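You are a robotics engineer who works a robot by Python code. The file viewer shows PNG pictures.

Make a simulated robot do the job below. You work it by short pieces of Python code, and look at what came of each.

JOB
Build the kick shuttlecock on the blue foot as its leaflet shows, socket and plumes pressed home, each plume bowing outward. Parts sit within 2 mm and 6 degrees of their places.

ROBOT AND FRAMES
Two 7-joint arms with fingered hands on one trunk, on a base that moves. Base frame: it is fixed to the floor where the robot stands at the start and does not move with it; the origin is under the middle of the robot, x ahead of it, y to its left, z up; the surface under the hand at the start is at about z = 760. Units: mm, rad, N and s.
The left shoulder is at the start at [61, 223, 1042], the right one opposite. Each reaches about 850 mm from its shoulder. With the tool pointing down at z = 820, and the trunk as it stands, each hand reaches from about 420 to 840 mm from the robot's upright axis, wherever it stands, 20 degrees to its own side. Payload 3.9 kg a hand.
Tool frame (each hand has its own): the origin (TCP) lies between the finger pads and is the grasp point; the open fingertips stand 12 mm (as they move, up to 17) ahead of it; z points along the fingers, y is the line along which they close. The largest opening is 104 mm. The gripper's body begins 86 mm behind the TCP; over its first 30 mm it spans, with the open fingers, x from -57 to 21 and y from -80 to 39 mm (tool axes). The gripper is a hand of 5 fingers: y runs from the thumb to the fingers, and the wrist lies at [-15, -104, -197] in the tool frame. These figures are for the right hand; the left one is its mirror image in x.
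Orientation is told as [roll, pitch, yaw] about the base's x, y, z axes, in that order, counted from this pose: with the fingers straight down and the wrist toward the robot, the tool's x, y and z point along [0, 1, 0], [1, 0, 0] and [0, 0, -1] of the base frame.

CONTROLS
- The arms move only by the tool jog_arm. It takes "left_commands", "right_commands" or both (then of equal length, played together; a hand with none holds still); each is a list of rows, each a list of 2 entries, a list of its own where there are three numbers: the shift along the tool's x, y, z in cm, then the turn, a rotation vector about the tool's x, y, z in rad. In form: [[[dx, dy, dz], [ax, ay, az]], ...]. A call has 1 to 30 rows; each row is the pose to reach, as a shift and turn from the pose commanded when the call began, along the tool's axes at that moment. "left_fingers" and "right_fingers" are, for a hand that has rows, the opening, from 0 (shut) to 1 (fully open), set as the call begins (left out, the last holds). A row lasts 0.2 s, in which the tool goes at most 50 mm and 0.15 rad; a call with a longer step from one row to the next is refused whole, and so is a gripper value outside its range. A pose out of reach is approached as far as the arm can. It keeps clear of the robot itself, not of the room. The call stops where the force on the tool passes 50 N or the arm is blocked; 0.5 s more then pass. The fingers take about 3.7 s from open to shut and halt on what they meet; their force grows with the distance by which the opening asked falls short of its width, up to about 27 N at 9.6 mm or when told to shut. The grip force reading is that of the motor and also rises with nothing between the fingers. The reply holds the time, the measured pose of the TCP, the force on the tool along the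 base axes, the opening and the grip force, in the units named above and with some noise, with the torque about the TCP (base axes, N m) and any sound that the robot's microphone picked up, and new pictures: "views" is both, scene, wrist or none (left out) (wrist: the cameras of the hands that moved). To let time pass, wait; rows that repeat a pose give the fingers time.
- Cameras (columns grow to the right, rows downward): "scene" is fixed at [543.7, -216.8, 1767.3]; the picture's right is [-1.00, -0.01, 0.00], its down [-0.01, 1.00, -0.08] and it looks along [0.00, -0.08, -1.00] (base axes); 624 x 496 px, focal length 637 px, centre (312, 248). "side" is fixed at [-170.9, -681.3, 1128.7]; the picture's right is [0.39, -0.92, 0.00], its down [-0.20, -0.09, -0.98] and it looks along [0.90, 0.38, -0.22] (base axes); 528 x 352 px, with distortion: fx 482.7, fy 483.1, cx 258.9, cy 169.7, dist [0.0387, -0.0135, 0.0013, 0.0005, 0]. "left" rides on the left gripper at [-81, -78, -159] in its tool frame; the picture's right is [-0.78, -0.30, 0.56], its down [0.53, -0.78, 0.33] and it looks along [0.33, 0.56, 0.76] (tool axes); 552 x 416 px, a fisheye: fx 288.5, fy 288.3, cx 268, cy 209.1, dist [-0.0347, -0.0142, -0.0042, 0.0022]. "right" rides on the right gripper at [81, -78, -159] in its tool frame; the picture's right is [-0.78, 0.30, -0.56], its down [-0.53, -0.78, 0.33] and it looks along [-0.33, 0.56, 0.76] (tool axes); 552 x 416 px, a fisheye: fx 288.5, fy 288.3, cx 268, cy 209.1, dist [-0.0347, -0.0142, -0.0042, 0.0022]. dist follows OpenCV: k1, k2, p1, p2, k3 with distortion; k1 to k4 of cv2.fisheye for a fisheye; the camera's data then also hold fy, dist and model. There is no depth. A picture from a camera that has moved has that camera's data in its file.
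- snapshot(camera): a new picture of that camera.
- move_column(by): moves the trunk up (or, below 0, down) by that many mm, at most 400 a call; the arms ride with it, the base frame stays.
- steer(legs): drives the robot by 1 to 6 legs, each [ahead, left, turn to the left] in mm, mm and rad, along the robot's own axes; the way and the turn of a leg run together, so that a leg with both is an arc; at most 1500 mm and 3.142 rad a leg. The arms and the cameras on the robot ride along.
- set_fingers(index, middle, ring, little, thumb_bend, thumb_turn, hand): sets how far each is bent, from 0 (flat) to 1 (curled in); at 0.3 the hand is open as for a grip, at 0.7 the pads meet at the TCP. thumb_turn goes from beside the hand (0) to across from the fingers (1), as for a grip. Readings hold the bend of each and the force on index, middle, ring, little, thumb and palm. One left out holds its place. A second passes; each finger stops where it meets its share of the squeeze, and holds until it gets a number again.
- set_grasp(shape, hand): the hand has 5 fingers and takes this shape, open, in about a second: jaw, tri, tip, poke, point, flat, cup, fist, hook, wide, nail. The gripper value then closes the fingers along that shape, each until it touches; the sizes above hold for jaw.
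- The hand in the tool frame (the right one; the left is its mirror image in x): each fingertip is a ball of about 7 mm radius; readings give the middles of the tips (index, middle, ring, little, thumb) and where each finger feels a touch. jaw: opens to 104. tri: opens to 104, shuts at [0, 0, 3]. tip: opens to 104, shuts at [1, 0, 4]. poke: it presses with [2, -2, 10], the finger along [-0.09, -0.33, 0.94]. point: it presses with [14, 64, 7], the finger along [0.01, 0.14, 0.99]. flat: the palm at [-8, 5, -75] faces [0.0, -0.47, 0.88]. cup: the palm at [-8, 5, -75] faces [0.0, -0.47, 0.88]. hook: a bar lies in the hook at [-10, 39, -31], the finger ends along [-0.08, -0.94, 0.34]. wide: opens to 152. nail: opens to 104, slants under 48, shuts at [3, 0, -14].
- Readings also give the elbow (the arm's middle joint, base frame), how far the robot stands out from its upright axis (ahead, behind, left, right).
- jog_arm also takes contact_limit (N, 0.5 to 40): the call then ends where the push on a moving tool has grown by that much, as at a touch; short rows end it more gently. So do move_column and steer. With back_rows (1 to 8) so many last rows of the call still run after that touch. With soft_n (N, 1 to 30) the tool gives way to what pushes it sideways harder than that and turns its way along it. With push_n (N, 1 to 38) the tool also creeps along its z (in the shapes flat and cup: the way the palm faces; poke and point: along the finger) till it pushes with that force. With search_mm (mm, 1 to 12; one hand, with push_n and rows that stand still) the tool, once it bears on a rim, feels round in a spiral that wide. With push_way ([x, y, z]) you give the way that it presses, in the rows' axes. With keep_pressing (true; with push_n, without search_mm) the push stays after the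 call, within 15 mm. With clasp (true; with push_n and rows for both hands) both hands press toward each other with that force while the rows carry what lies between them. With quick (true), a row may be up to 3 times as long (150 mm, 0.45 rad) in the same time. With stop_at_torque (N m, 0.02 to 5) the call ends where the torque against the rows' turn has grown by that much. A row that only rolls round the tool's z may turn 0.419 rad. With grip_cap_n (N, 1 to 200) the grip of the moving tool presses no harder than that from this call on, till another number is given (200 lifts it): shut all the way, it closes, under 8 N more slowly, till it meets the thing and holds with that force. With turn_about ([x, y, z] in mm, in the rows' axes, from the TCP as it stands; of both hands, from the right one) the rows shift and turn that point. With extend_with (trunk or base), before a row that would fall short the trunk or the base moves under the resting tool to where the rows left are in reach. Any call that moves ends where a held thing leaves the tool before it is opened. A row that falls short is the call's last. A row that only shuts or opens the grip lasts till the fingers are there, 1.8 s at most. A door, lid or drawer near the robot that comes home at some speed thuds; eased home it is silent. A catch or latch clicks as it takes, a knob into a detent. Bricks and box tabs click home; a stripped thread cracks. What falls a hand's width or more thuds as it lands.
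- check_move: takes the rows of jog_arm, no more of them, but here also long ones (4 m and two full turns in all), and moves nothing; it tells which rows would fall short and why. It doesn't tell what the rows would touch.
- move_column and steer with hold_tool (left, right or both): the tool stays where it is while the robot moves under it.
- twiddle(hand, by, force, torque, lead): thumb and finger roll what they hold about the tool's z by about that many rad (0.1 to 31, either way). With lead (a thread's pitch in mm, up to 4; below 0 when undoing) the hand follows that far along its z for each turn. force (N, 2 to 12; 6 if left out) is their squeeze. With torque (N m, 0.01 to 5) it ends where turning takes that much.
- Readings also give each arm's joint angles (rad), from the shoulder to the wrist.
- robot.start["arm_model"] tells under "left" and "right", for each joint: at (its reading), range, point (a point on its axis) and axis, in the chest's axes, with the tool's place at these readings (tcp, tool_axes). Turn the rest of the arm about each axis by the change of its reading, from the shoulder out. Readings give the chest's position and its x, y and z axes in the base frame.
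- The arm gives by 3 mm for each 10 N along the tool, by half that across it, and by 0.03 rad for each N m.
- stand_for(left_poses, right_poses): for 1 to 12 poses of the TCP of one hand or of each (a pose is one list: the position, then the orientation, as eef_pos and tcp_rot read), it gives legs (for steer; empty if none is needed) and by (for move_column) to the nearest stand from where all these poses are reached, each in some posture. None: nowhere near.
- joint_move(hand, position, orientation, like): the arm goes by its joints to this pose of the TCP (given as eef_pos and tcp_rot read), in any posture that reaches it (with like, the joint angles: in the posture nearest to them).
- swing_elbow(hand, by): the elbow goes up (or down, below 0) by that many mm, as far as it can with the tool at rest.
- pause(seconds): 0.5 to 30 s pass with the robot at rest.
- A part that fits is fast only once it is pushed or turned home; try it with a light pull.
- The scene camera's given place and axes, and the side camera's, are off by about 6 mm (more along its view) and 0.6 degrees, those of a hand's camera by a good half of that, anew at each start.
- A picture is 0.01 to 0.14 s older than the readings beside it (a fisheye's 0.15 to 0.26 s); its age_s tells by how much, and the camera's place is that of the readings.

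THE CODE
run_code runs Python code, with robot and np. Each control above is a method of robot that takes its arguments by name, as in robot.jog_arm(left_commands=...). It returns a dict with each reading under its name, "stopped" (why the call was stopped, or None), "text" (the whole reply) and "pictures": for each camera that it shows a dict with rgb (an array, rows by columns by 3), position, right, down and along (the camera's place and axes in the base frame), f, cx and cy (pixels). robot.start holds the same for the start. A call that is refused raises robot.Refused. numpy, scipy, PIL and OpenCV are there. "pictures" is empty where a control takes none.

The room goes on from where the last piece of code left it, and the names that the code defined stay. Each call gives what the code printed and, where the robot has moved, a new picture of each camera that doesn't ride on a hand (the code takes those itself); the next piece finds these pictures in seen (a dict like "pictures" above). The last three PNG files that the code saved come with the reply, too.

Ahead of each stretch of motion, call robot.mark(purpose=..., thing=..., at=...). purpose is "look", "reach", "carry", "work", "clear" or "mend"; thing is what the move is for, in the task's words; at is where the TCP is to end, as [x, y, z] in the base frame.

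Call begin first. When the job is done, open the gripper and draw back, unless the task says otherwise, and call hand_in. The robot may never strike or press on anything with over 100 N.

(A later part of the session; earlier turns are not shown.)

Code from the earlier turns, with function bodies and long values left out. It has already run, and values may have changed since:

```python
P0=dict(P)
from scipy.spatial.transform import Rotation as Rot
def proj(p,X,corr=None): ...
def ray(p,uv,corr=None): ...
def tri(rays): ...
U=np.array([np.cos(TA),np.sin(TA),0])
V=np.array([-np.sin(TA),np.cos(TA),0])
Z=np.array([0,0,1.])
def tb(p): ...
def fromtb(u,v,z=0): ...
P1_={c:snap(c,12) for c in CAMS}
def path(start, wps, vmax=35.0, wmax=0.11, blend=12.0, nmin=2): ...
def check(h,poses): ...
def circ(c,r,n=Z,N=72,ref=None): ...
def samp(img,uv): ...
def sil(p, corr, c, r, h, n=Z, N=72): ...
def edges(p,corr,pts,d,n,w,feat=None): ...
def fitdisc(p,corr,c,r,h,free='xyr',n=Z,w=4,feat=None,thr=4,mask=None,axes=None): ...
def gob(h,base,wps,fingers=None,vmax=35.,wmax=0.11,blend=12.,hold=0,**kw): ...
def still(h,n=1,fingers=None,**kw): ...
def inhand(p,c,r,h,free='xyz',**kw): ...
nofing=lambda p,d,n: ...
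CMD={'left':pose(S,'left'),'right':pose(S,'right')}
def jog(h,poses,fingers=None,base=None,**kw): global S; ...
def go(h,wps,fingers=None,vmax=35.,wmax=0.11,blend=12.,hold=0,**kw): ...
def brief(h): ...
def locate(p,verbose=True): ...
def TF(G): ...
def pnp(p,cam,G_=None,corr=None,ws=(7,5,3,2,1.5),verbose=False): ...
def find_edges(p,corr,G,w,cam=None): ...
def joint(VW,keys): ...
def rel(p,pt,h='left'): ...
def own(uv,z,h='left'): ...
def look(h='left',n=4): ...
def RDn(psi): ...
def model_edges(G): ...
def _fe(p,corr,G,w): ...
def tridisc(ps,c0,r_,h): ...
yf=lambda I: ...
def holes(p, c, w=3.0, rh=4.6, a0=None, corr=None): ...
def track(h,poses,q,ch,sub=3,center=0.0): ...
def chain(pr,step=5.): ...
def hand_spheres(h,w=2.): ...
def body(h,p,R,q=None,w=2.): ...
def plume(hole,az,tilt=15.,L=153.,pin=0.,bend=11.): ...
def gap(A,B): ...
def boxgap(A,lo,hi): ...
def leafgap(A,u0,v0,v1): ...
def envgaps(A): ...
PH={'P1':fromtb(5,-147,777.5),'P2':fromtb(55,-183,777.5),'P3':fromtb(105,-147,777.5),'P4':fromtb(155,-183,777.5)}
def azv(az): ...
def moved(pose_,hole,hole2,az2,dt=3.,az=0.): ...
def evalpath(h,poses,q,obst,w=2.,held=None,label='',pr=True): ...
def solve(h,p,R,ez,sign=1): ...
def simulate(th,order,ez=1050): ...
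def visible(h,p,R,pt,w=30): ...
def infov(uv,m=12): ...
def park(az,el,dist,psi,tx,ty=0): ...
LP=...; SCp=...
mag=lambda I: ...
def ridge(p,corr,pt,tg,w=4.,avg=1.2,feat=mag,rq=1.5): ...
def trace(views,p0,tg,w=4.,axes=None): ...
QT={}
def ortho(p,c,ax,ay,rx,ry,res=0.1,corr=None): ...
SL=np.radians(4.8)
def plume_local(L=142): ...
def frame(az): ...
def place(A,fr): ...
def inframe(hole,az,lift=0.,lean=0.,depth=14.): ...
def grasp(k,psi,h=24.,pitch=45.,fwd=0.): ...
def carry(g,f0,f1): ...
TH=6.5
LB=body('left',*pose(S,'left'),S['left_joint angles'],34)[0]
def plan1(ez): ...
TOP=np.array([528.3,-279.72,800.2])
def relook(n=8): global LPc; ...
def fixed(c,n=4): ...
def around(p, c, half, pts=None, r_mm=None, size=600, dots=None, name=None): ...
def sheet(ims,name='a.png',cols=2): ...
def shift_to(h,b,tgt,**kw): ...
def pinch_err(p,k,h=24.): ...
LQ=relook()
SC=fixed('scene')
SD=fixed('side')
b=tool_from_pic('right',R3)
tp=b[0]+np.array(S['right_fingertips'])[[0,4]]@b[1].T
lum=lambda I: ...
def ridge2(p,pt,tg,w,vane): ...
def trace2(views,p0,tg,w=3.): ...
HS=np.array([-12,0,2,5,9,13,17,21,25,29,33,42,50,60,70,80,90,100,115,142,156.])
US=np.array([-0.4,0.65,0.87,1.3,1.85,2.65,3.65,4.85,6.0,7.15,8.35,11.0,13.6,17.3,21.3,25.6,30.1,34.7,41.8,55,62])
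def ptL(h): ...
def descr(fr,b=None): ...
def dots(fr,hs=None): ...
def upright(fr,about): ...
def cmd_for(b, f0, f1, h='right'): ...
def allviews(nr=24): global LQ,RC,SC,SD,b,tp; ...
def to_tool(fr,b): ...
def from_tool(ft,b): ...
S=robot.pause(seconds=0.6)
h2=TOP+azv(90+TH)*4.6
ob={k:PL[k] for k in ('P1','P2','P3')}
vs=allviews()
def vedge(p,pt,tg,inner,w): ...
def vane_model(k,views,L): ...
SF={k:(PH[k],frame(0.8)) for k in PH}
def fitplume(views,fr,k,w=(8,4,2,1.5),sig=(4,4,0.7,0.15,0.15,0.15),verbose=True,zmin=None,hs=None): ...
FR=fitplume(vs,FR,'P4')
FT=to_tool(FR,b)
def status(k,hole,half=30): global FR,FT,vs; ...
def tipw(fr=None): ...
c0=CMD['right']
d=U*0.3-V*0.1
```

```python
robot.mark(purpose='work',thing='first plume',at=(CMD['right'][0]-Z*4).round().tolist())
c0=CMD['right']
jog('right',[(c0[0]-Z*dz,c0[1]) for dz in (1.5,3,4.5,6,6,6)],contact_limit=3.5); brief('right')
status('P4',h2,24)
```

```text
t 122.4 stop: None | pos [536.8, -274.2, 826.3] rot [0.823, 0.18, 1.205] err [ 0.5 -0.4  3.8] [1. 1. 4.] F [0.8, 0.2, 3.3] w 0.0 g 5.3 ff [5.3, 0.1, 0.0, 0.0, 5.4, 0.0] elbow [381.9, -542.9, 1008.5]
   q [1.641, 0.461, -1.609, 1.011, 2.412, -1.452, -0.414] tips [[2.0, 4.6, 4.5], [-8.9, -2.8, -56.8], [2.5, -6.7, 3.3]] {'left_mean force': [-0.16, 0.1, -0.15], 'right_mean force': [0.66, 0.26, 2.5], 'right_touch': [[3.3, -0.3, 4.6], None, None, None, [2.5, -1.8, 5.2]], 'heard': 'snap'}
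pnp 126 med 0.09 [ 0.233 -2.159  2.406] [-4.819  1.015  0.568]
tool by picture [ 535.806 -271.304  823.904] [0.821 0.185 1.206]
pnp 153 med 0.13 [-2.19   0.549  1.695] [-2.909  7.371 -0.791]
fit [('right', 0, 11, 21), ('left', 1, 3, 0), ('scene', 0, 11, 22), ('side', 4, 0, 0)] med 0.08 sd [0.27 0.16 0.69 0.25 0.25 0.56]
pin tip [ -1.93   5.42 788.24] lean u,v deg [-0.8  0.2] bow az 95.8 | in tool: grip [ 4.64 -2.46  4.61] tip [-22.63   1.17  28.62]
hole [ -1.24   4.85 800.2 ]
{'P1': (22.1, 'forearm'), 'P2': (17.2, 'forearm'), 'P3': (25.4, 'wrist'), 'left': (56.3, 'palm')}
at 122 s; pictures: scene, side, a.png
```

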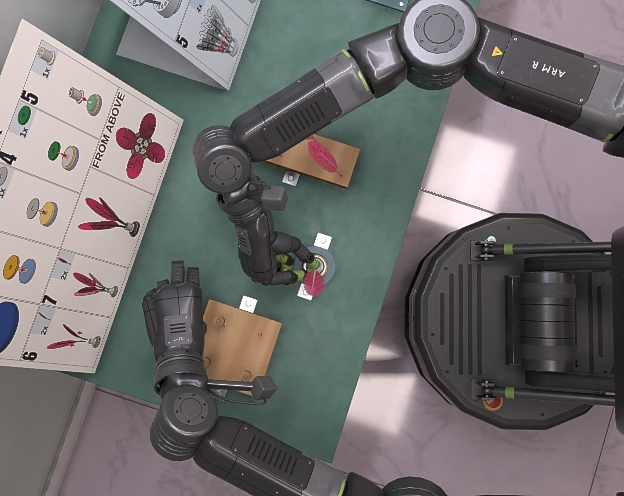

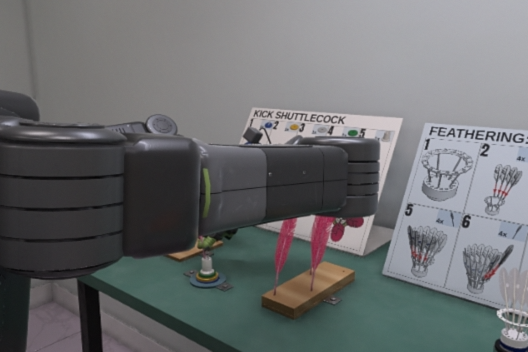

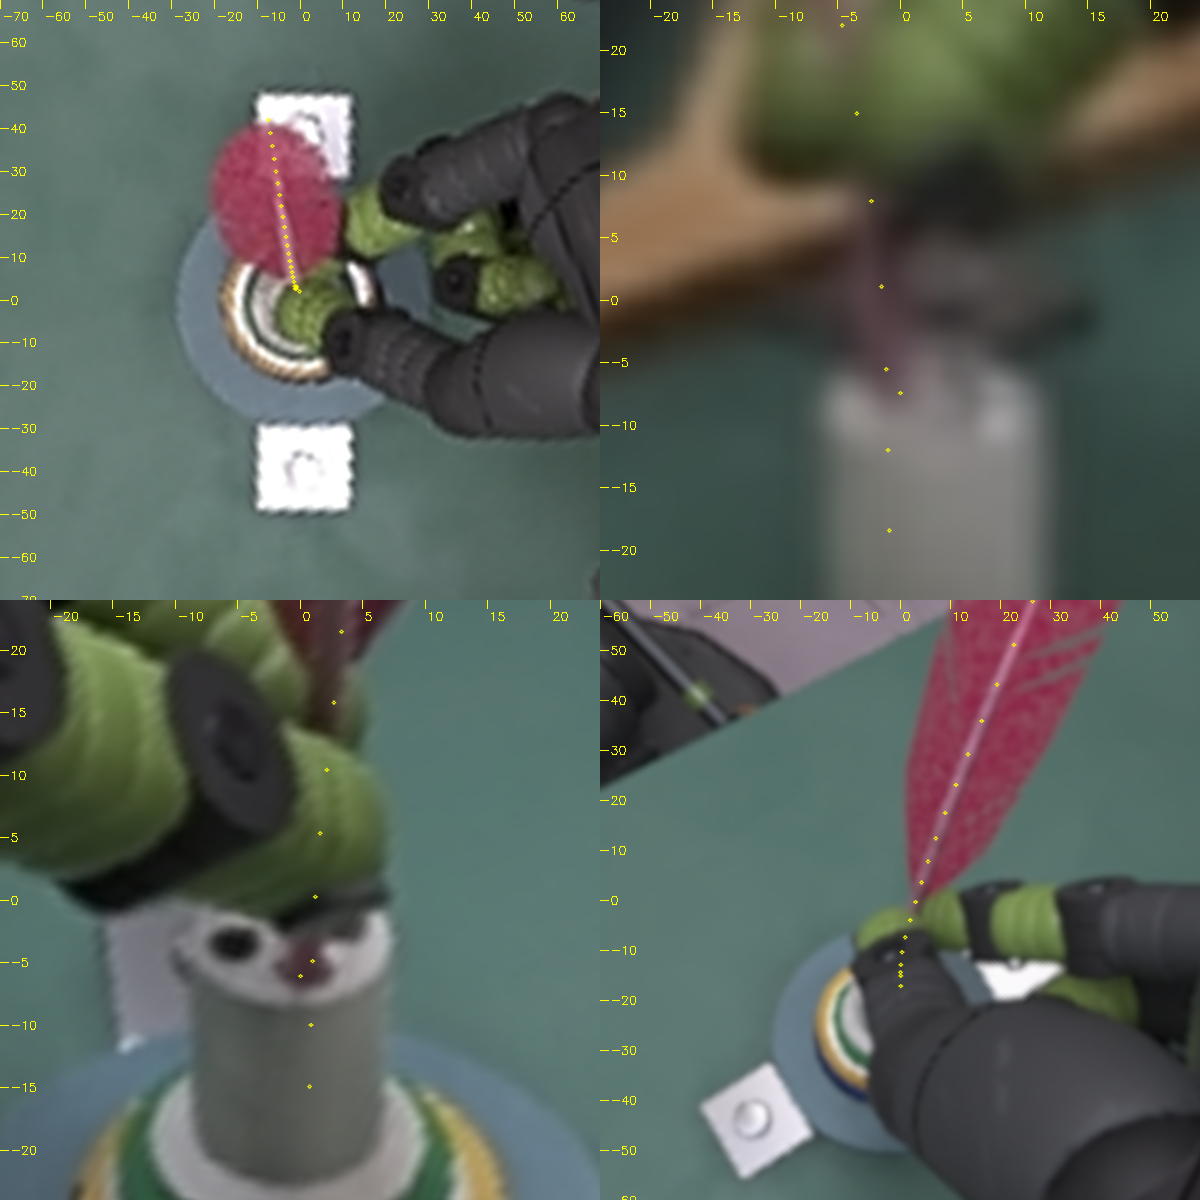

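```python
def pull(dz=5.5):
    global SD,LQ
    s0,l0=SD,LQ; c0=CMD['right']
    jog('right',[(c0[0]+Z*dz*k,c0[1]) for k in (0.5,1,1,1)]); brief('right')
    SD=fixed('side'); LQ=relook()
    c=TOP-Z*25
    sheet([around(p,c,36,size=500) for p in (s0,SD,l0,LQ)],'a.png')
    for p in (l0,LQ): print('green top z',fitdisc(p,p['corr'],[TOP[0],TOP[1],774.6],15,0,'z',w=3,feat=lambda I:I[...,1]-I[...,0]*0.5,mask=lambda q,d,n:n)['c'][2].round(2))
pull()
```

```text
t 123.5 stop: None | pos [536.3, -274.0, 828.4] rot [0.823, 0.182, 1.205] err [-0.  -0.2  0.4] [-1.  2.  4.] F [-0.2, 0.1, 0.2] w 0.0 g 3.0 ff [2.5, 0.1, 0.1, 0.0, 2.7, 0.0] elbow [387.0, -542.4, 1007.9]
   q [1.646, 0.463, -1.607, 1.012, 2.412, -1.456, -0.408] tips [[2.0, 4.6, 4.5], [-9.3, -3.7, -56.2], [1.3, -8.0, 2.8]] {'left_mean force': [-0.04, 0.31, -0.16], 'right_mean force': [0.07, -0.27, -0.24], 'right_touch': [[3.0, 0.2, 4.9], None, None, None, [3.5, -2.3, 5.4]]}
pnp 148 med 0.13 [-1.906  0.816  1.666] [-2.198  6.077 -1.515]
green top z 774.92
green top z 776.46
at 124 s; pictures: scene, side, a.png
```

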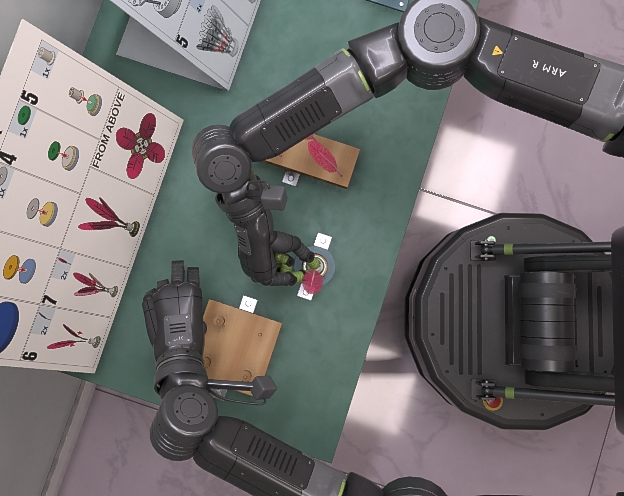

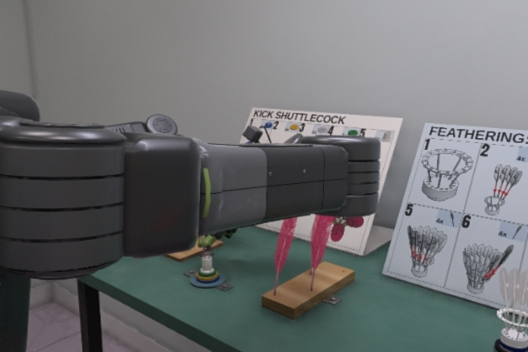

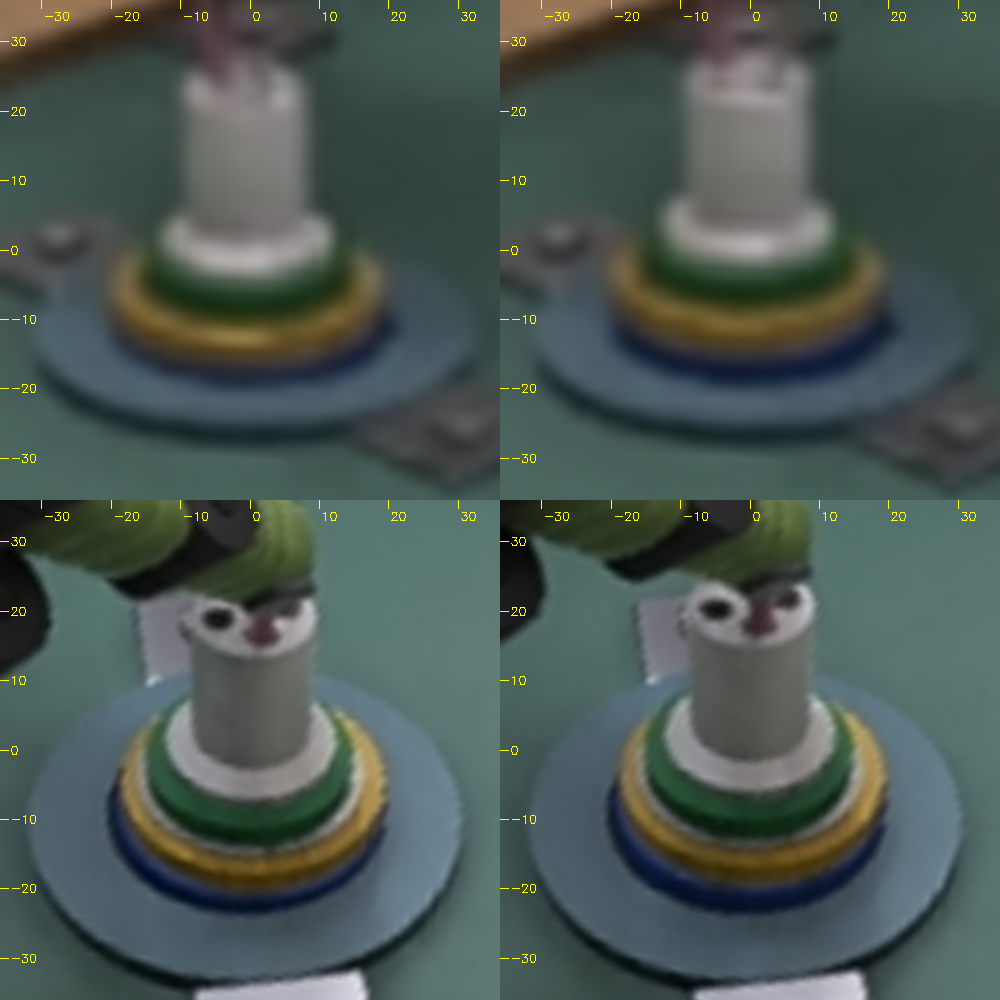

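```python
def inframe(hole,az,lift=0.,lean=0.,depth=12.):
    R=frame(az)@Rot.from_rotvec([0,-SL+np.radians(lean),0]).as_matrix()
    return hole+Z*(lift-depth)-R@[US[0],0,HS[0]],R
def plume_local(L=142):
    h=np.arange(-12,L,2.); c=ptL(h); pts=[np.c_[c,np.full(len(c),1.4)]]
    hw=np.interp(h,[30,58,85,L-25,L-8,L],[0,12.3,14.6,12.3,7.5,2]); k_=h>32
    for k in (-0.86,-.45,.5,1): pts.append(np.c_[c[k_]+np.outer(hw[k_]*k,[0,1,0])+np.outer(hw[k_]*k*k,[0.07,0,0]),np.full(k_.sum(),0.3)])
    return np.vstack(pts)
PLOC={k:plume_local(156 if k=='P2' else 142) for k in PH}; PL={k:place(PLOC[k],SF[k]) for k in PH}
IN={'in1':place(PLOC['P4'],inframe(h2,90+TH))}
TIP=np.array([0.4,-1.0,3.5])
g3=grasp('P3',150); c0=CMD['right']; OFF=c0[0]-(b[0]+Z*2.3); print(OFF)
dn=(c0[0]-Z*2.6,c0[1]); back=-azv(196)
wp=[(dn[0]+back*30+Z*14,dn[1]),(fromtb(95,-30,925),Rot.from_rotvec(Z*np.radians(25)).as_matrix()@g3[1]),(fromtb(140,-120,958),Rot.from_rotvec(Z*np.radians(4)).as_matrix()@g3[1]),(fromtb(153,-188,935),g3[1]),(g3[0]-g3[1][:,2]*50-V*10,g3[1]),(g3[0]-g3[1][:,2]*14,g3[1])]
def hand_spheres(h,w=2.):
    g=w/2; s=-2.2*max(0,1-w/8)
    parts=dict(
     thumb=chain([(0.5,-7-g+s,3,7.0),(0.5,-15-g*.85+s,-14,8.8),(0,-26-g*.5,-45,12),(0,-30-g*.2,-62,19),(-3,-32,-90,21)],2.5),
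     index=chain([(1.5,6.5+g+s,4.5,6.5),(2,15.5+g*.85+s,-10,7.8),(4,25+g*.55,-32,9),(9,24,-78,13)],2.5),
     mid=chain([(-9.5,-3,-50,7),(-10,4,-33,8),(-11,28,-36,9),(-12,24,-82,12)]),
     ring=chain([(-25,-7,-56,7),(-28,3,-38,8),(-30,28,-40,9),(-31,22,-84,12)]),
     little=chain([(-36,-9,-60,7),(-42,2,-45,8),(-48,24,-48,9),(-48,18,-88,12)]),
     palm=np.vstack([chain([(x,10,-92,20),(x*0.8-3,-28,-118,26)]) for x in (0,-19,-38)]),
     wrist=chain([(-15,-50,-128,36),(-15,-72,-154,42),(-15,-104,-197,56)]),
     cam=np.vstack([[(86,-86,-171,27)],chain([(80,-86,-171,9),(20,-72,-154,9)])]))
    names=np.concatenate([[k]*len(v) for k,v in parts.items()]); A=np.vstack(list(parts.values()))
    if h=='left': A[:,0]*=-1
    return A,names
ob={**{k:PL[k] for k in ('P1','P2','P3')},**IN,'left':LB}
pr=path(dn,wp,vmax=26,blend=10); q=evalpath('right',path(dn,wp,vmax=6,wmax=0.03,blend=10),S['right_joint angles'],ob,w=16,label='reach'); print(len(pr),q)
hB=TOP+azv(TH-90)*4.6; held=place(PLOC['P3'],to_tool(SF['P3'],g3)); del ob['P3']
wc=[(g3[0]+Z*22,g3[1]),(g3[0]+Z*100+U*28,g3[1]),(g3[0]+Z*165+U*25+V*10,g3[1]),carry(g3,SF['P3'],inframe(fromtb(50,-70,935),-45)),carry(g3,SF['P3'],inframe(hB-V*25,TH-90,70)),carry(g3,SF['P3'],inframe(hB,TH-90,18)),carry(g3,SF['P3'],inframe(hB,TH-90,0))]
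pc=path(g3,wc,vmax=30,blend=10); q=evalpath('right',path(g3,wc,vmax=8,wmax=0.03,blend=10),q,ob,held=held,label='carry'); print(len(pc),q)
check('right',wp+[g3]+wc)
g2=grasp('P2',178); g1=grasp('P1',180)
w3=[(wc[-1][0]+Z*150,wc[-1][1]),(g2[0]+Z*140+U*20,g2[1]),(g2[0]-g2[1][:,2]*40,g2[1]),g2,(g2[0]+Z*160,g2[1]),carry(g2,SF['P2'],inframe(TOP,TH,100)),carry(g2,SF['P2'],inframe(TOP,TH,0)),(g1[0]+Z*140+U*50,g1[1]),g1,(g1[0]+Z*60,g1[1]),carry(g1,SF['P1'],inframe(fromtb(-40,-100,900),-90,0)),carry(g1,SF['P1'],inframe(TOP-U*50,TH-180,80)),carry(g1,SF['P1'],inframe(TOP,TH-180,0))]
check('right',wp+[g3]+wc+w3)
```

```text
[ 0.501 -2.454  1.795]
reach 80 ik True margin 0.27 j 6 elbow [-105. -403.  948.] {'table': (41.1, 'little', 79), 'stand': (24.1, 'index', 79), 'leaf2': (31.9, 'little', 72), 'shuttle': (23.1, 'forearm', 79), 'P1': (21.6, 'forearm', 0), 'P2': (13.5, 'forearm', 1), 'P3': (5.8, 'thumb', 79), 'in1': (6.6, 'thumb', 0), 'left': (32.2, 'palm', 6)}
20 [ 1.311  0.78  -0.938  0.972  1.946 -1.446 -0.169]
carry 82 ik True margin 0.18 j 4 elbow [ -99. -366.  922.] {'table': (34.0, 'little', 0), 'stand': (18.2, 'little', 0), 'shuttle': (18.7, 'forearm', 0), 'P1': (19.9, 'little', 56), 'P2': (15.4, 'thumb', 9), 'in1': (3.4, 'thumb', 81)}
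24 [ 1.272  0.66  -1.29   2.256  0.423 -1.773  2.539]
every row is in reach
right hand would fall short: row 26, 27 (row 26: joint 4 at its end (1 is at the shoulder); short by 104.0 mm and 1.414 rad; another posture of the arm reaches the last pose; with extend_with the robot looks for a place from which the rows are in reach)
at 124 s; pictures: scene, side
```

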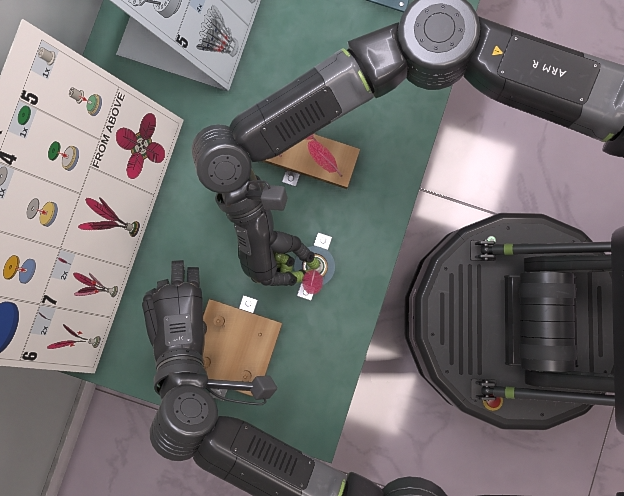

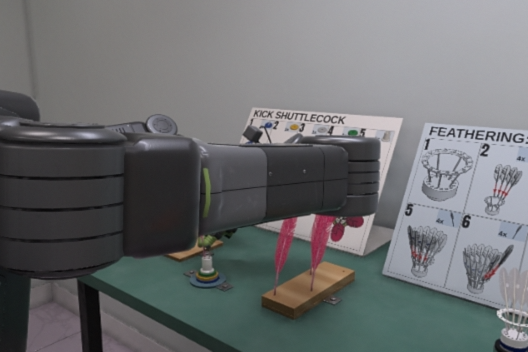

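```python
pr_=P1_['right']; s0=P0['side']
for a,c in [((502.5,267.5),(231,264.5)),((514,267.5),(239,266.5)),((526,270),(246,271)),((516,334),(213,295))]:
    rs=[ray(s0,a,s0['corr']),ray(pr_,c,pr_['corr'])]; q=tri(rs); print(tb(q).round(),[float(np.linalg.norm(np.cross(q-t,dd)).round(1)) for t,dd in rs])
```

```text
[  55. -456.  896.] [1.3, 1.3]
[  61. -466.  897.] [0.9, 0.9]
[  65. -478.  896.] [0.9, 0.9]
[  29. -482.  831.] [0.3, 0.3]
at 124 s; pictures: none, as the robot has not moved
```

```python
jog('right',[(c0[0]-Z*1.4,c0[1]),dn])
robot.mark(purpose='clear',thing='first plume',at=wp[0][0].round().tolist())
jog('right',[dn]*3+[(dn[0]+back*3+Z*1.4,dn[1])],fingers=0.16); brief('right')
robot.mark(purpose='reach',thing='second plume',at=g3[0].round().tolist())
OFF=np.array([0,-1.2,1.8])
go('right',wp[:1]+[(p+OFF,R) for p,R in wp[1:]],vmax=26,blend=10,hold=2); brief('right'); print(tb(S['right_elbow']))
vs=allviews(); pinch_err(RC,'P3')
def socket_now(p,az0=None):
    f=fitdisc(p,p['corr'],TOP,8.5,0,'xy',w=2,feat=lambda I:I.mean(-1)); return f['c']
print(socket_now(LQ)-fitdisc(LP,LP['corr'],TOP,8.5,0,'xy',w=2,feat=lambda I:I.mean(-1))['c'])
FI1=fitplume(vs,inframe(h2,90+TH),'P4',zmin=803); descr(FI1)
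sheet([around(p,TOP+Z*50,95,dots=dots(FI1)) for p in (SC,SD,LQ,RC)],'a.png')
sheet([around(p,tp.mean(0),50,tp,7,dots=QT['P3'],size=450) for p in (SC,SD,LQ,RC)],'b.png')
```

```text
t 126.7 stop: None | pos [538.3, -273.4, 827.0] rot [0.823, 0.182, 1.205] err [-1.   0.4  0.2] [-1.  2.  4.] F [0.4, 0.1, -0.2] w 16.8 g 0.0 ff [0.0, 0.1, 0.0, 0.0, 0.1, 0.0] elbow [382.2, -542.2, 1006.8]
   q [1.642, 0.456, -1.604, 0.998, 2.409, -1.463, -0.415] tips [[1.7, 14.7, 3.9], [-9.2, -4.5, -46.9], [0.8, -15.7, 3.1]] {}
t 131.3 stop: None | pos [599.0, -461.5, 814.6] rot [0.769, 0.188, 0.555] err [-0.9  2.  -0.6] [1. 2. 2.] F [-0.1, 0.5, 0.2] w 16.8 g 0.1 ff [0.0, 0.1, 0.0, 0.0, 0.1, 0.1] elbow [309.0, -649.9, 1013.5]
   q [1.634, 0.86, -1.62, 1.005, 2.417, -1.237, -0.295] tips [[1.7, 14.7, 3.9], [-9.2, -4.5, -46.9], [0.8, -15.7, 3.1]] {'left_mean force': [0.47, -0.19, 0.2], 'right_mean force': [0.19, 0.16, 0.05]}
[ -99.231 -418.554 1013.5  ]
pnp 217 med 0.09 [ 1.475 -1.813  2.988] [-4.451 -0.812 -0.548]
tool by picture [ 599.573 -461.451  813.065] [0.768 0.192 0.555]
pnp 221 med 0.07 [-1.544  0.785  1.23 ] [-1.125  3.792 -0.684]
quill from pinch: along -11.49, y -0.14, ahead 6.39
[0.744 0.082 0.   ]
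fit [('right', 4, 11, 22), ('left', 4, 0, 0), ('scene', 2, 11, 22), ('side', 3, 0, 0)] med 0.05 sd [0.29 0.09 0.84 0.37 0.27 1.01]
pin tip [ -0.22   5.83 787.85] lean u,v deg [-0.   0.4] bow az 92.1
at 131 s; pictures: scene, side, a.png, b.png
```

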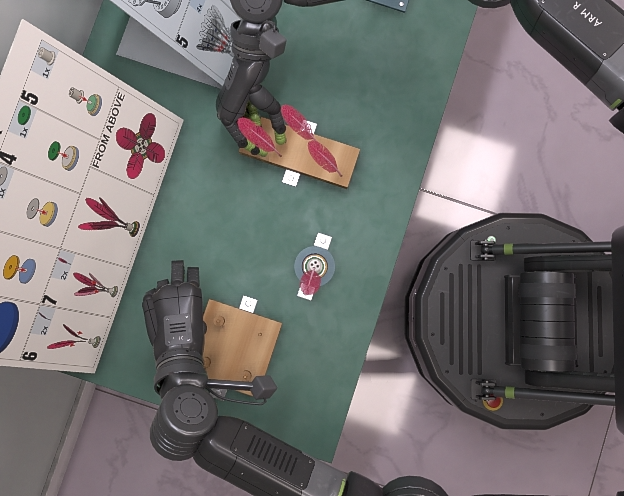

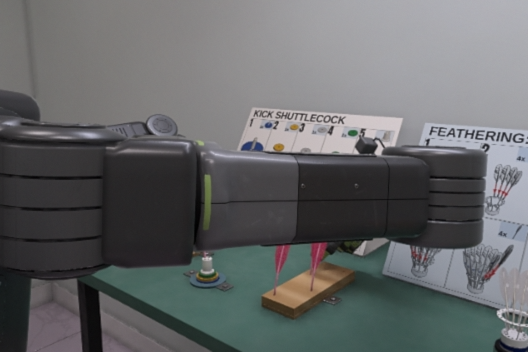

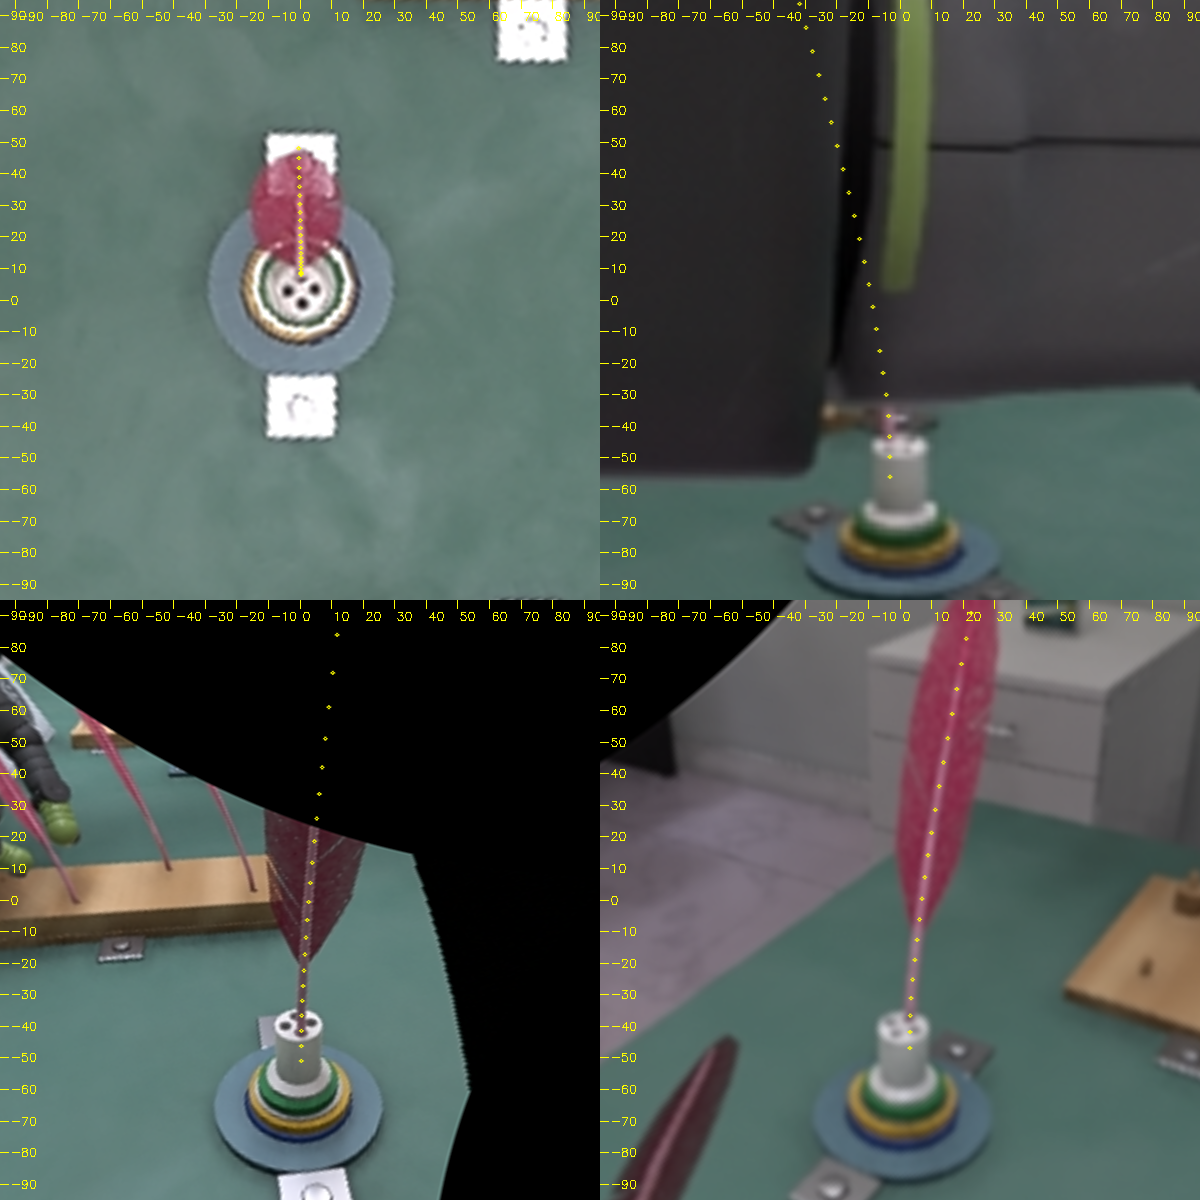

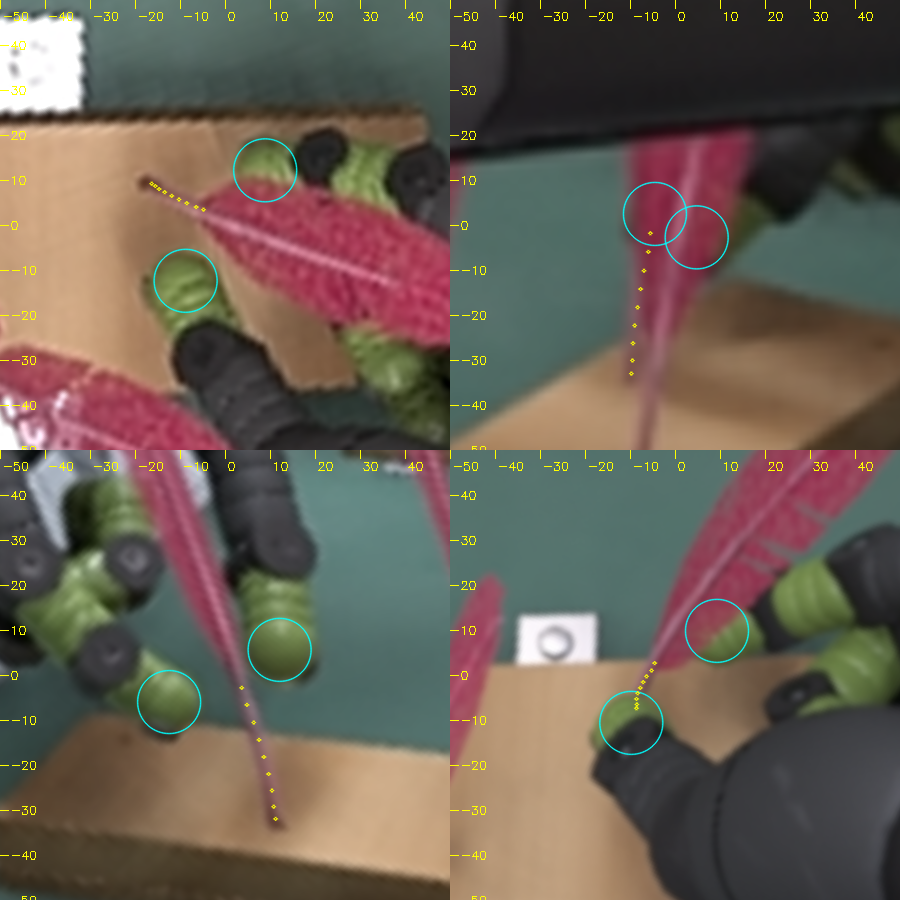

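```python
from scipy.optimize import minimize
def holes2(views,free,th0,c0):
    off=np.vstack([[0,0,0],circ([0,0,0],0.8,N=6)[0],circ([0,0,0],1.5,N=10)[0]]); ring=circ([0,0,0],2.9,N=16)[0]
    def cost(x):
        H=np.array([c0+[x[0],x[1],0]+4.6*azv(x[2]+a) for a in free]); e=0
        for p,idx in views:
            e+=samp(p['rgb'],proj(p,(H[idx][:,None]+off).reshape(-1,3),p['corr'])).mean()-samp(p['rgb'],proj(p,(H[idx][:,None]+ring).reshape(-1,3),p['corr'])).mean()
        return e
    x0=np.array([0,0,th0]); s=minimize(cost,x0,method='Nelder-Mead',options=dict(initial_simplex=np.vstack([x0,x0+np.diag([.5,.5,-3])])))
    return c0+[s.x[0],s.x[1],0],s.x[2]
for v_ in ([(SC,[0,1,2])],[(LQ,[0,1])],[(RC,[0,1,2])]): print(holes2(v_,[0,180,-90],TH,TOP))
print('before',holes2([(SCp,[0,1,2])],[0,180,-90],TH,TOP),holes2([(LP,[0,1])],[0,180,-90],TH,TOP))
SCa,LQa=SC,LQ
shift_to('right',b,g3,vmax=6,hold=2); brief('right')
RC=look('right',24); e=pinch_err(RC,'P3')
```

```text
(array([ 529.061, -279.592,  800.2  ]), np.float64(2.214779610067379))
(array([ 529.059, -279.748,  800.2  ]), np.float64(2.938396838112692))
(array([ 528.851, -278.898,  800.2  ]), np.float64(2.4539607436706614))
before (array([ 528.341, -279.675,  800.2  ]), np.float64(5.75959654009187)) (array([ 528.314, -279.825,  800.2  ]), np.float64(6.692108036053648))
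t 132.7 stop: None | pos [594.5, -456.2, 804.7] rot [0.771, 0.191, 0.556] err [ 0.9  0.9 -1. ] [1. 5. 2.] F [0.2, 0.0, 1.1] w 16.8 g 0.1 ff [0.0, 0.0, 0.1, 0.0, 0.0, 0.0] elbow [304.6, -651.7, 1009.7]
   q [1.614, 0.874, -1.618, 1.051, 2.41, -1.203, -0.286] tips [[1.7, 14.7, 3.9], [-9.2, -4.5, -46.9], [0.8, -15.7, 3.1]] {'left_mean force': [-0.64, 0.21, -0.29], 'right_mean force': [0.04, -0.19, -0.71]}
pnp 213 med 0.1 [ 0.271 -1.911  1.097] [-4.85  -1.299  0.243]
tool by picture [ 594.124 -455.279  804.35 ] [0.769 0.192 0.554]
quill from pinch: along -1.08, y -0.44, ahead 0.46
at 133 s; pictures: scene, side
```

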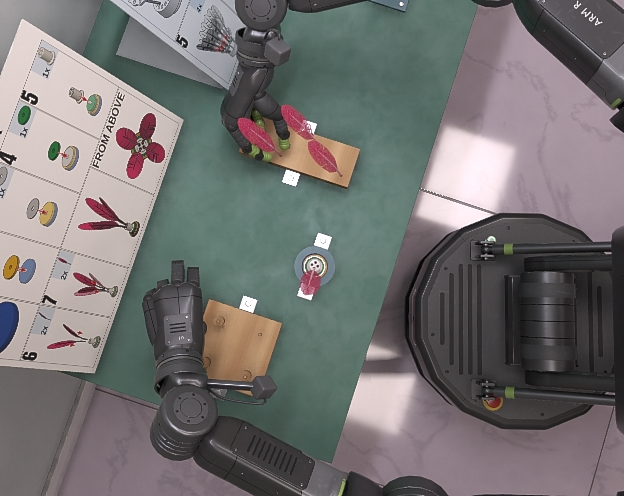

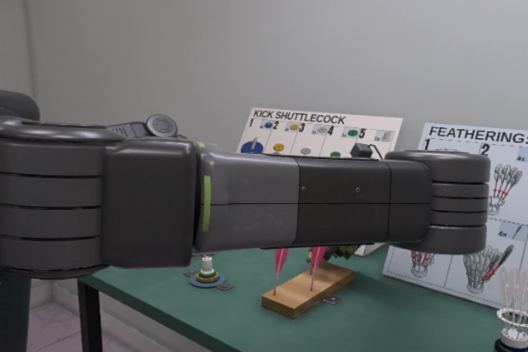

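```python
TH=2.7; TOP=np.array([529.05,-279.65,800.2]); IN={'in1':place(PLOC['P4'],inframe(TOP+azv(90+TH)*4.6,90+TH))}
def close_on(e,extra=0.3):
    c0=CMD['right']; qd=(Z+U*0.31)/np.hypot(1,.31); n=np.cross(qd,c0[1][:,1]); d=e-qd*(e@qd)*0.5+n*extra
    jog('right',[(c0[0]+d,c0[1])]*8,fingers=0.0,grip_cap_n=6); brief('right')
close_on(e)
vs=allviews(); pinch_err(RC,'P3')
Rg=frame(0.8)@Rot.from_rotvec([0,-0.1,0]).as_matrix(); FR=fitplume(vs,(PH['P3']-Z*8-Rg@[0,0,-8],Rg),'P3',zmin=780,w=(10,8,4,2,1.5)); descr(FR,b); FT=to_tool(FR,b)
sheet([around(p,tp.mean(0)+Z*15,55,dots=dots(FR),size=500) for p in (SC,SD,LQ,RC)],'a.png')
```

```text
t 135.3 stop: None | pos [593.5, -456.8, 805.9] rot [0.771, 0.191, 0.556] err [ 0.8 -0.2  0.5] [1. 5. 2.] F [0.1, 1.7, 0.1] w 0.0 g 6.2 ff [7.9, 0.0, 0.0, 0.0, 5.9, 0.0] elbow [305.4, -656.3, 1010.1]
   q [1.614, 0.878, -1.618, 1.058, 2.409, -1.201, -0.284] tips [[1.9, 3.2, 4.4], [-9.2, -2.7, -58.1], [0.1, -9.3, 2.7]] {'left_mean force': [0.02, -0.06, 0.03], 'right_mean force': [0.41, 1.68, -0.02], 'right_touch': [[1.1, -1.1, 2.4], None, None, None, [-0.3, -4.1, 1.0]]}
pnp 212 med 0.11 [-1.459 -1.926  2.977] [-4.415 -0.193  0.351]
tool by picture [ 592.933 -454.192  804.31 ] [0.768 0.192 0.555]
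pnp 218 med 0.08 [-1.591  0.899  1.384] [-1.356  4.225 -0.851]
quill from pinch: along -0.61, y -0.02, ahead -1.02
fit [('right', 0, 9, 21), ('left', 4, 0, 0), ('scene', 0, 9, 21)] med 0.09 sd [0.21 0.22 0.67 0.29 0.17 0.47]
pin tip [ 105.17 -145.8   766.35] lean u,v deg [ 2. -5.] bow az 11.8 | in tool: grip [-0.36 -3.15  3.03] tip [-21.63   2.9   32.09]
at 135 s; pictures: scene, side, a.png
```

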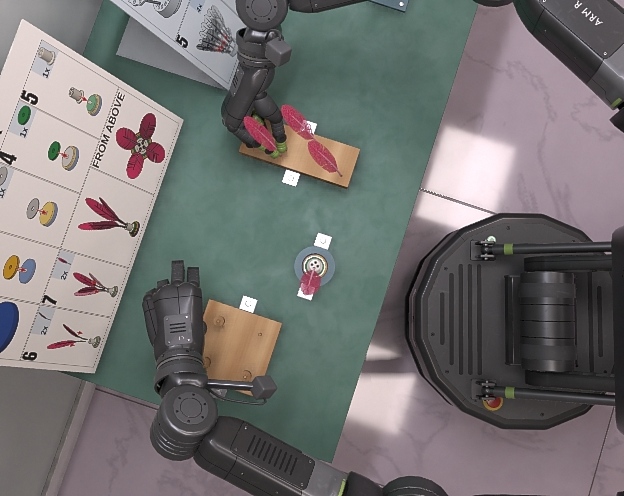

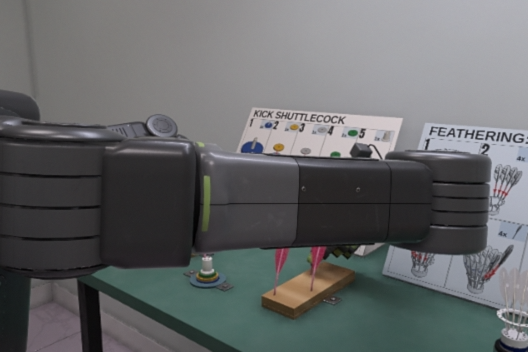

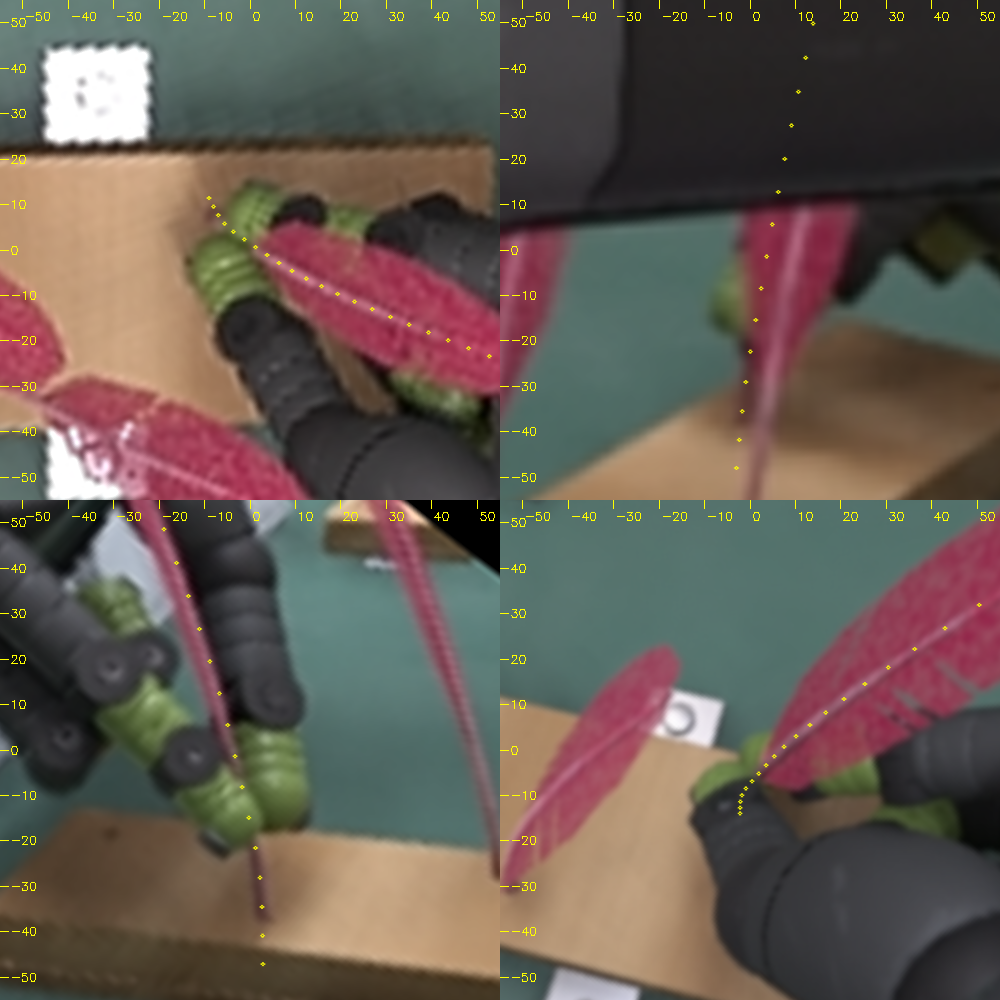

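```python
def predict_free(FT,ang=1.7):
    # the pinch turns the quill square to the closing line once it is free
    g=FT[0]+FT[1]@ptL(24)[0]; t=FT[1]@(ptL(28)-ptL(20))[0]; t/=np.linalg.norm(t); t2=t.copy(); t2[1]=np.sin(np.radians(ang)); t2/=np.linalg.norm(t2)
    M=Rot.from_rotvec(np.cross(t,t2)).as_matrix(); g2=g.copy(); g2[1]=-2.3
    return g2+M@(FT[0]-g),M@FT[1]
FT=predict_free(FT); FR=from_tool(FT,b); descr(FR,b)
hB=TOP+azv(TH-90)*4.6; held=place(PLOC['P3'],FT); ob={**{k:PL[k] for k in ('P1','P2')},**IN,'left':LB}
c0=CMD['right']; e1=c0[1][:,1]*1.6
up0=[(c0[0]+e1*k+Z*dz+U*dz*0.04,c0[1]) for k,dz in ((0.7,1),(1,3.5),(1,7),(1,12),(1,19))]
wc=[(c0[0]+Z*100+U*28,c0[1]),(c0[0]+Z*165+U*25+V*10,c0[1]),cmd_for(b,FR,inframe(fromtb(55,-75,935),-40)),cmd_for(b,FR,inframe(hB-V*30+U*5,TH-86,85)),cmd_for(b,FR,inframe(hB-V*12,TH-90,30))]
q=evalpath('right',path(up0[-1],wc+[cmd_for(b,FR,inframe(hB,TH-90,15)),cmd_for(b,FR,inframe(hB,TH-90,0))],vmax=8,wmax=0.03,blend=10),S['right_joint angles'],ob,held=held,label='carry'); print(q)
pc=up0+path(up0[-1],wc,vmax=33,wmax=0.115,blend=10); print(len(pc))
okc=check('right',pc[4:]+[cmd_for(b,FR,inframe(hB,TH-90,15)),cmd_for(b,FR,inframe(hB,TH-90,-5))])
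```

```text
pin tip [ 103.18 -147.96  766.48] lean u,v deg [ 6.  -0.7] bow az 12.8 | in tool: grip [-0.36 -2.3   3.03] tip [-21.86  -0.01  32.46]
carry 89 ik True margin 0.01 j 6 elbow [ -75. -319.  952.] {'stand': (38.4, 'little', 0), 'P1': (26.0, 'little', 58), 'P2': (16.2, 'thumb', 6), 'in1': (3.8, 'thumb', 88)}
[ 1.432  0.528 -1.446  2.174  0.541 -1.995  2.866]
28
every row is in reach
at 135 s; pictures: scene, side
```

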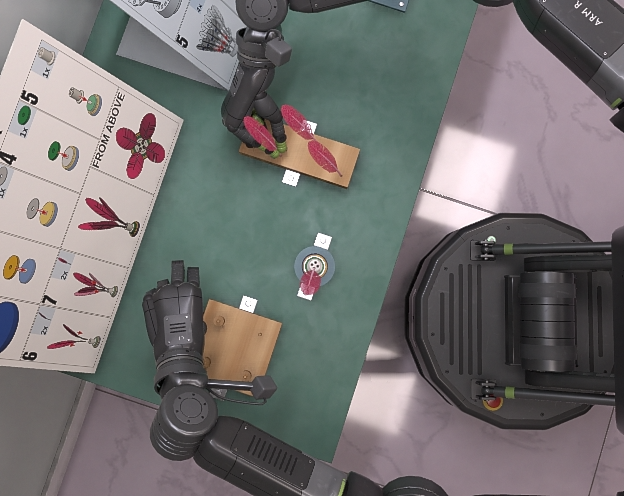

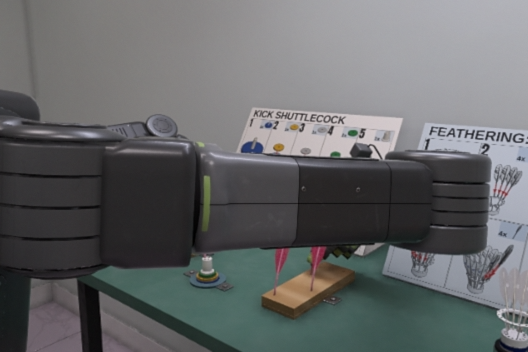

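```python
robot.mark(purpose='carry',thing='second plume',at=cmd_for(b,FR,inframe(hB,TH-90,0))[0].round().tolist())
jog('right',pc+[pc[-1]]*2); brief('right'); print(tb(S['right_elbow']))
status('P3',hB,40)
```

```text
t 141.4 stop: None | pos [521.4, -304.7, 858.7] rot [0.682, 0.127, -1.205] err [-1.3 -0.7  0.8] [ 1. -2.  0.] F [0.2, 0.6, -0.3] w 0.0 g 4.3 ff [5.5, 0.1, 0.0, 0.0, 4.6, 0.0] elbow [368.2, -574.4, 1022.1]
   q [1.696, 0.567, -1.607, 2.234, 0.761, -1.927, 3.016] tips [[1.9, 3.2, 4.4], [-9.7, -2.5, -55.0], [0.1, -9.3, 2.7]] {'left_mean force': [0.15, 0.19, 0.11], 'right_mean force': [-0.13, -0.33, 0.32], 'right_touch': [[0.9, -0.8, 1.4], None, None, None, [0.3, -3.5, 1.0]]}
[ -65.329 -328.801 1022.1  ]
pnp 207 med 0.07 [-0.272 -0.291 -0.073] [-7.352  5.105 -2.913]
tool by picture [ 521.086 -304.169  856.67 ] [ 0.675  0.131 -1.205]
pnp 217 med 0.07 [-1.556  1.024  1.513] [-0.925  4.987 -0.646]
fit [('right', 0, 4, 16), ('left', 6, 0, 0), ('scene', 0, 6, 15), ('side', 1, 0, 0)] med 0.15 sd [0.24 0.14 0.46 0.17 0.2  0.49]
pin tip [ -0.84 -27.21 818.32] lean u,v deg [-2.6 11.2] bow az -81.9 | in tool: grip [-1.56 -2.46  1.87] tip [-24.98   6.24  28.5 ]
hole [  0.2   -4.03 800.2 ]
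{'P1': (65.3, 'ring'), 'P2': (123.9, 'mid'), 'in1': (22.2, 'thumb'), 'left': (164.7, 'cam')}
at 141 s; pictures: scene, side, a.png
```

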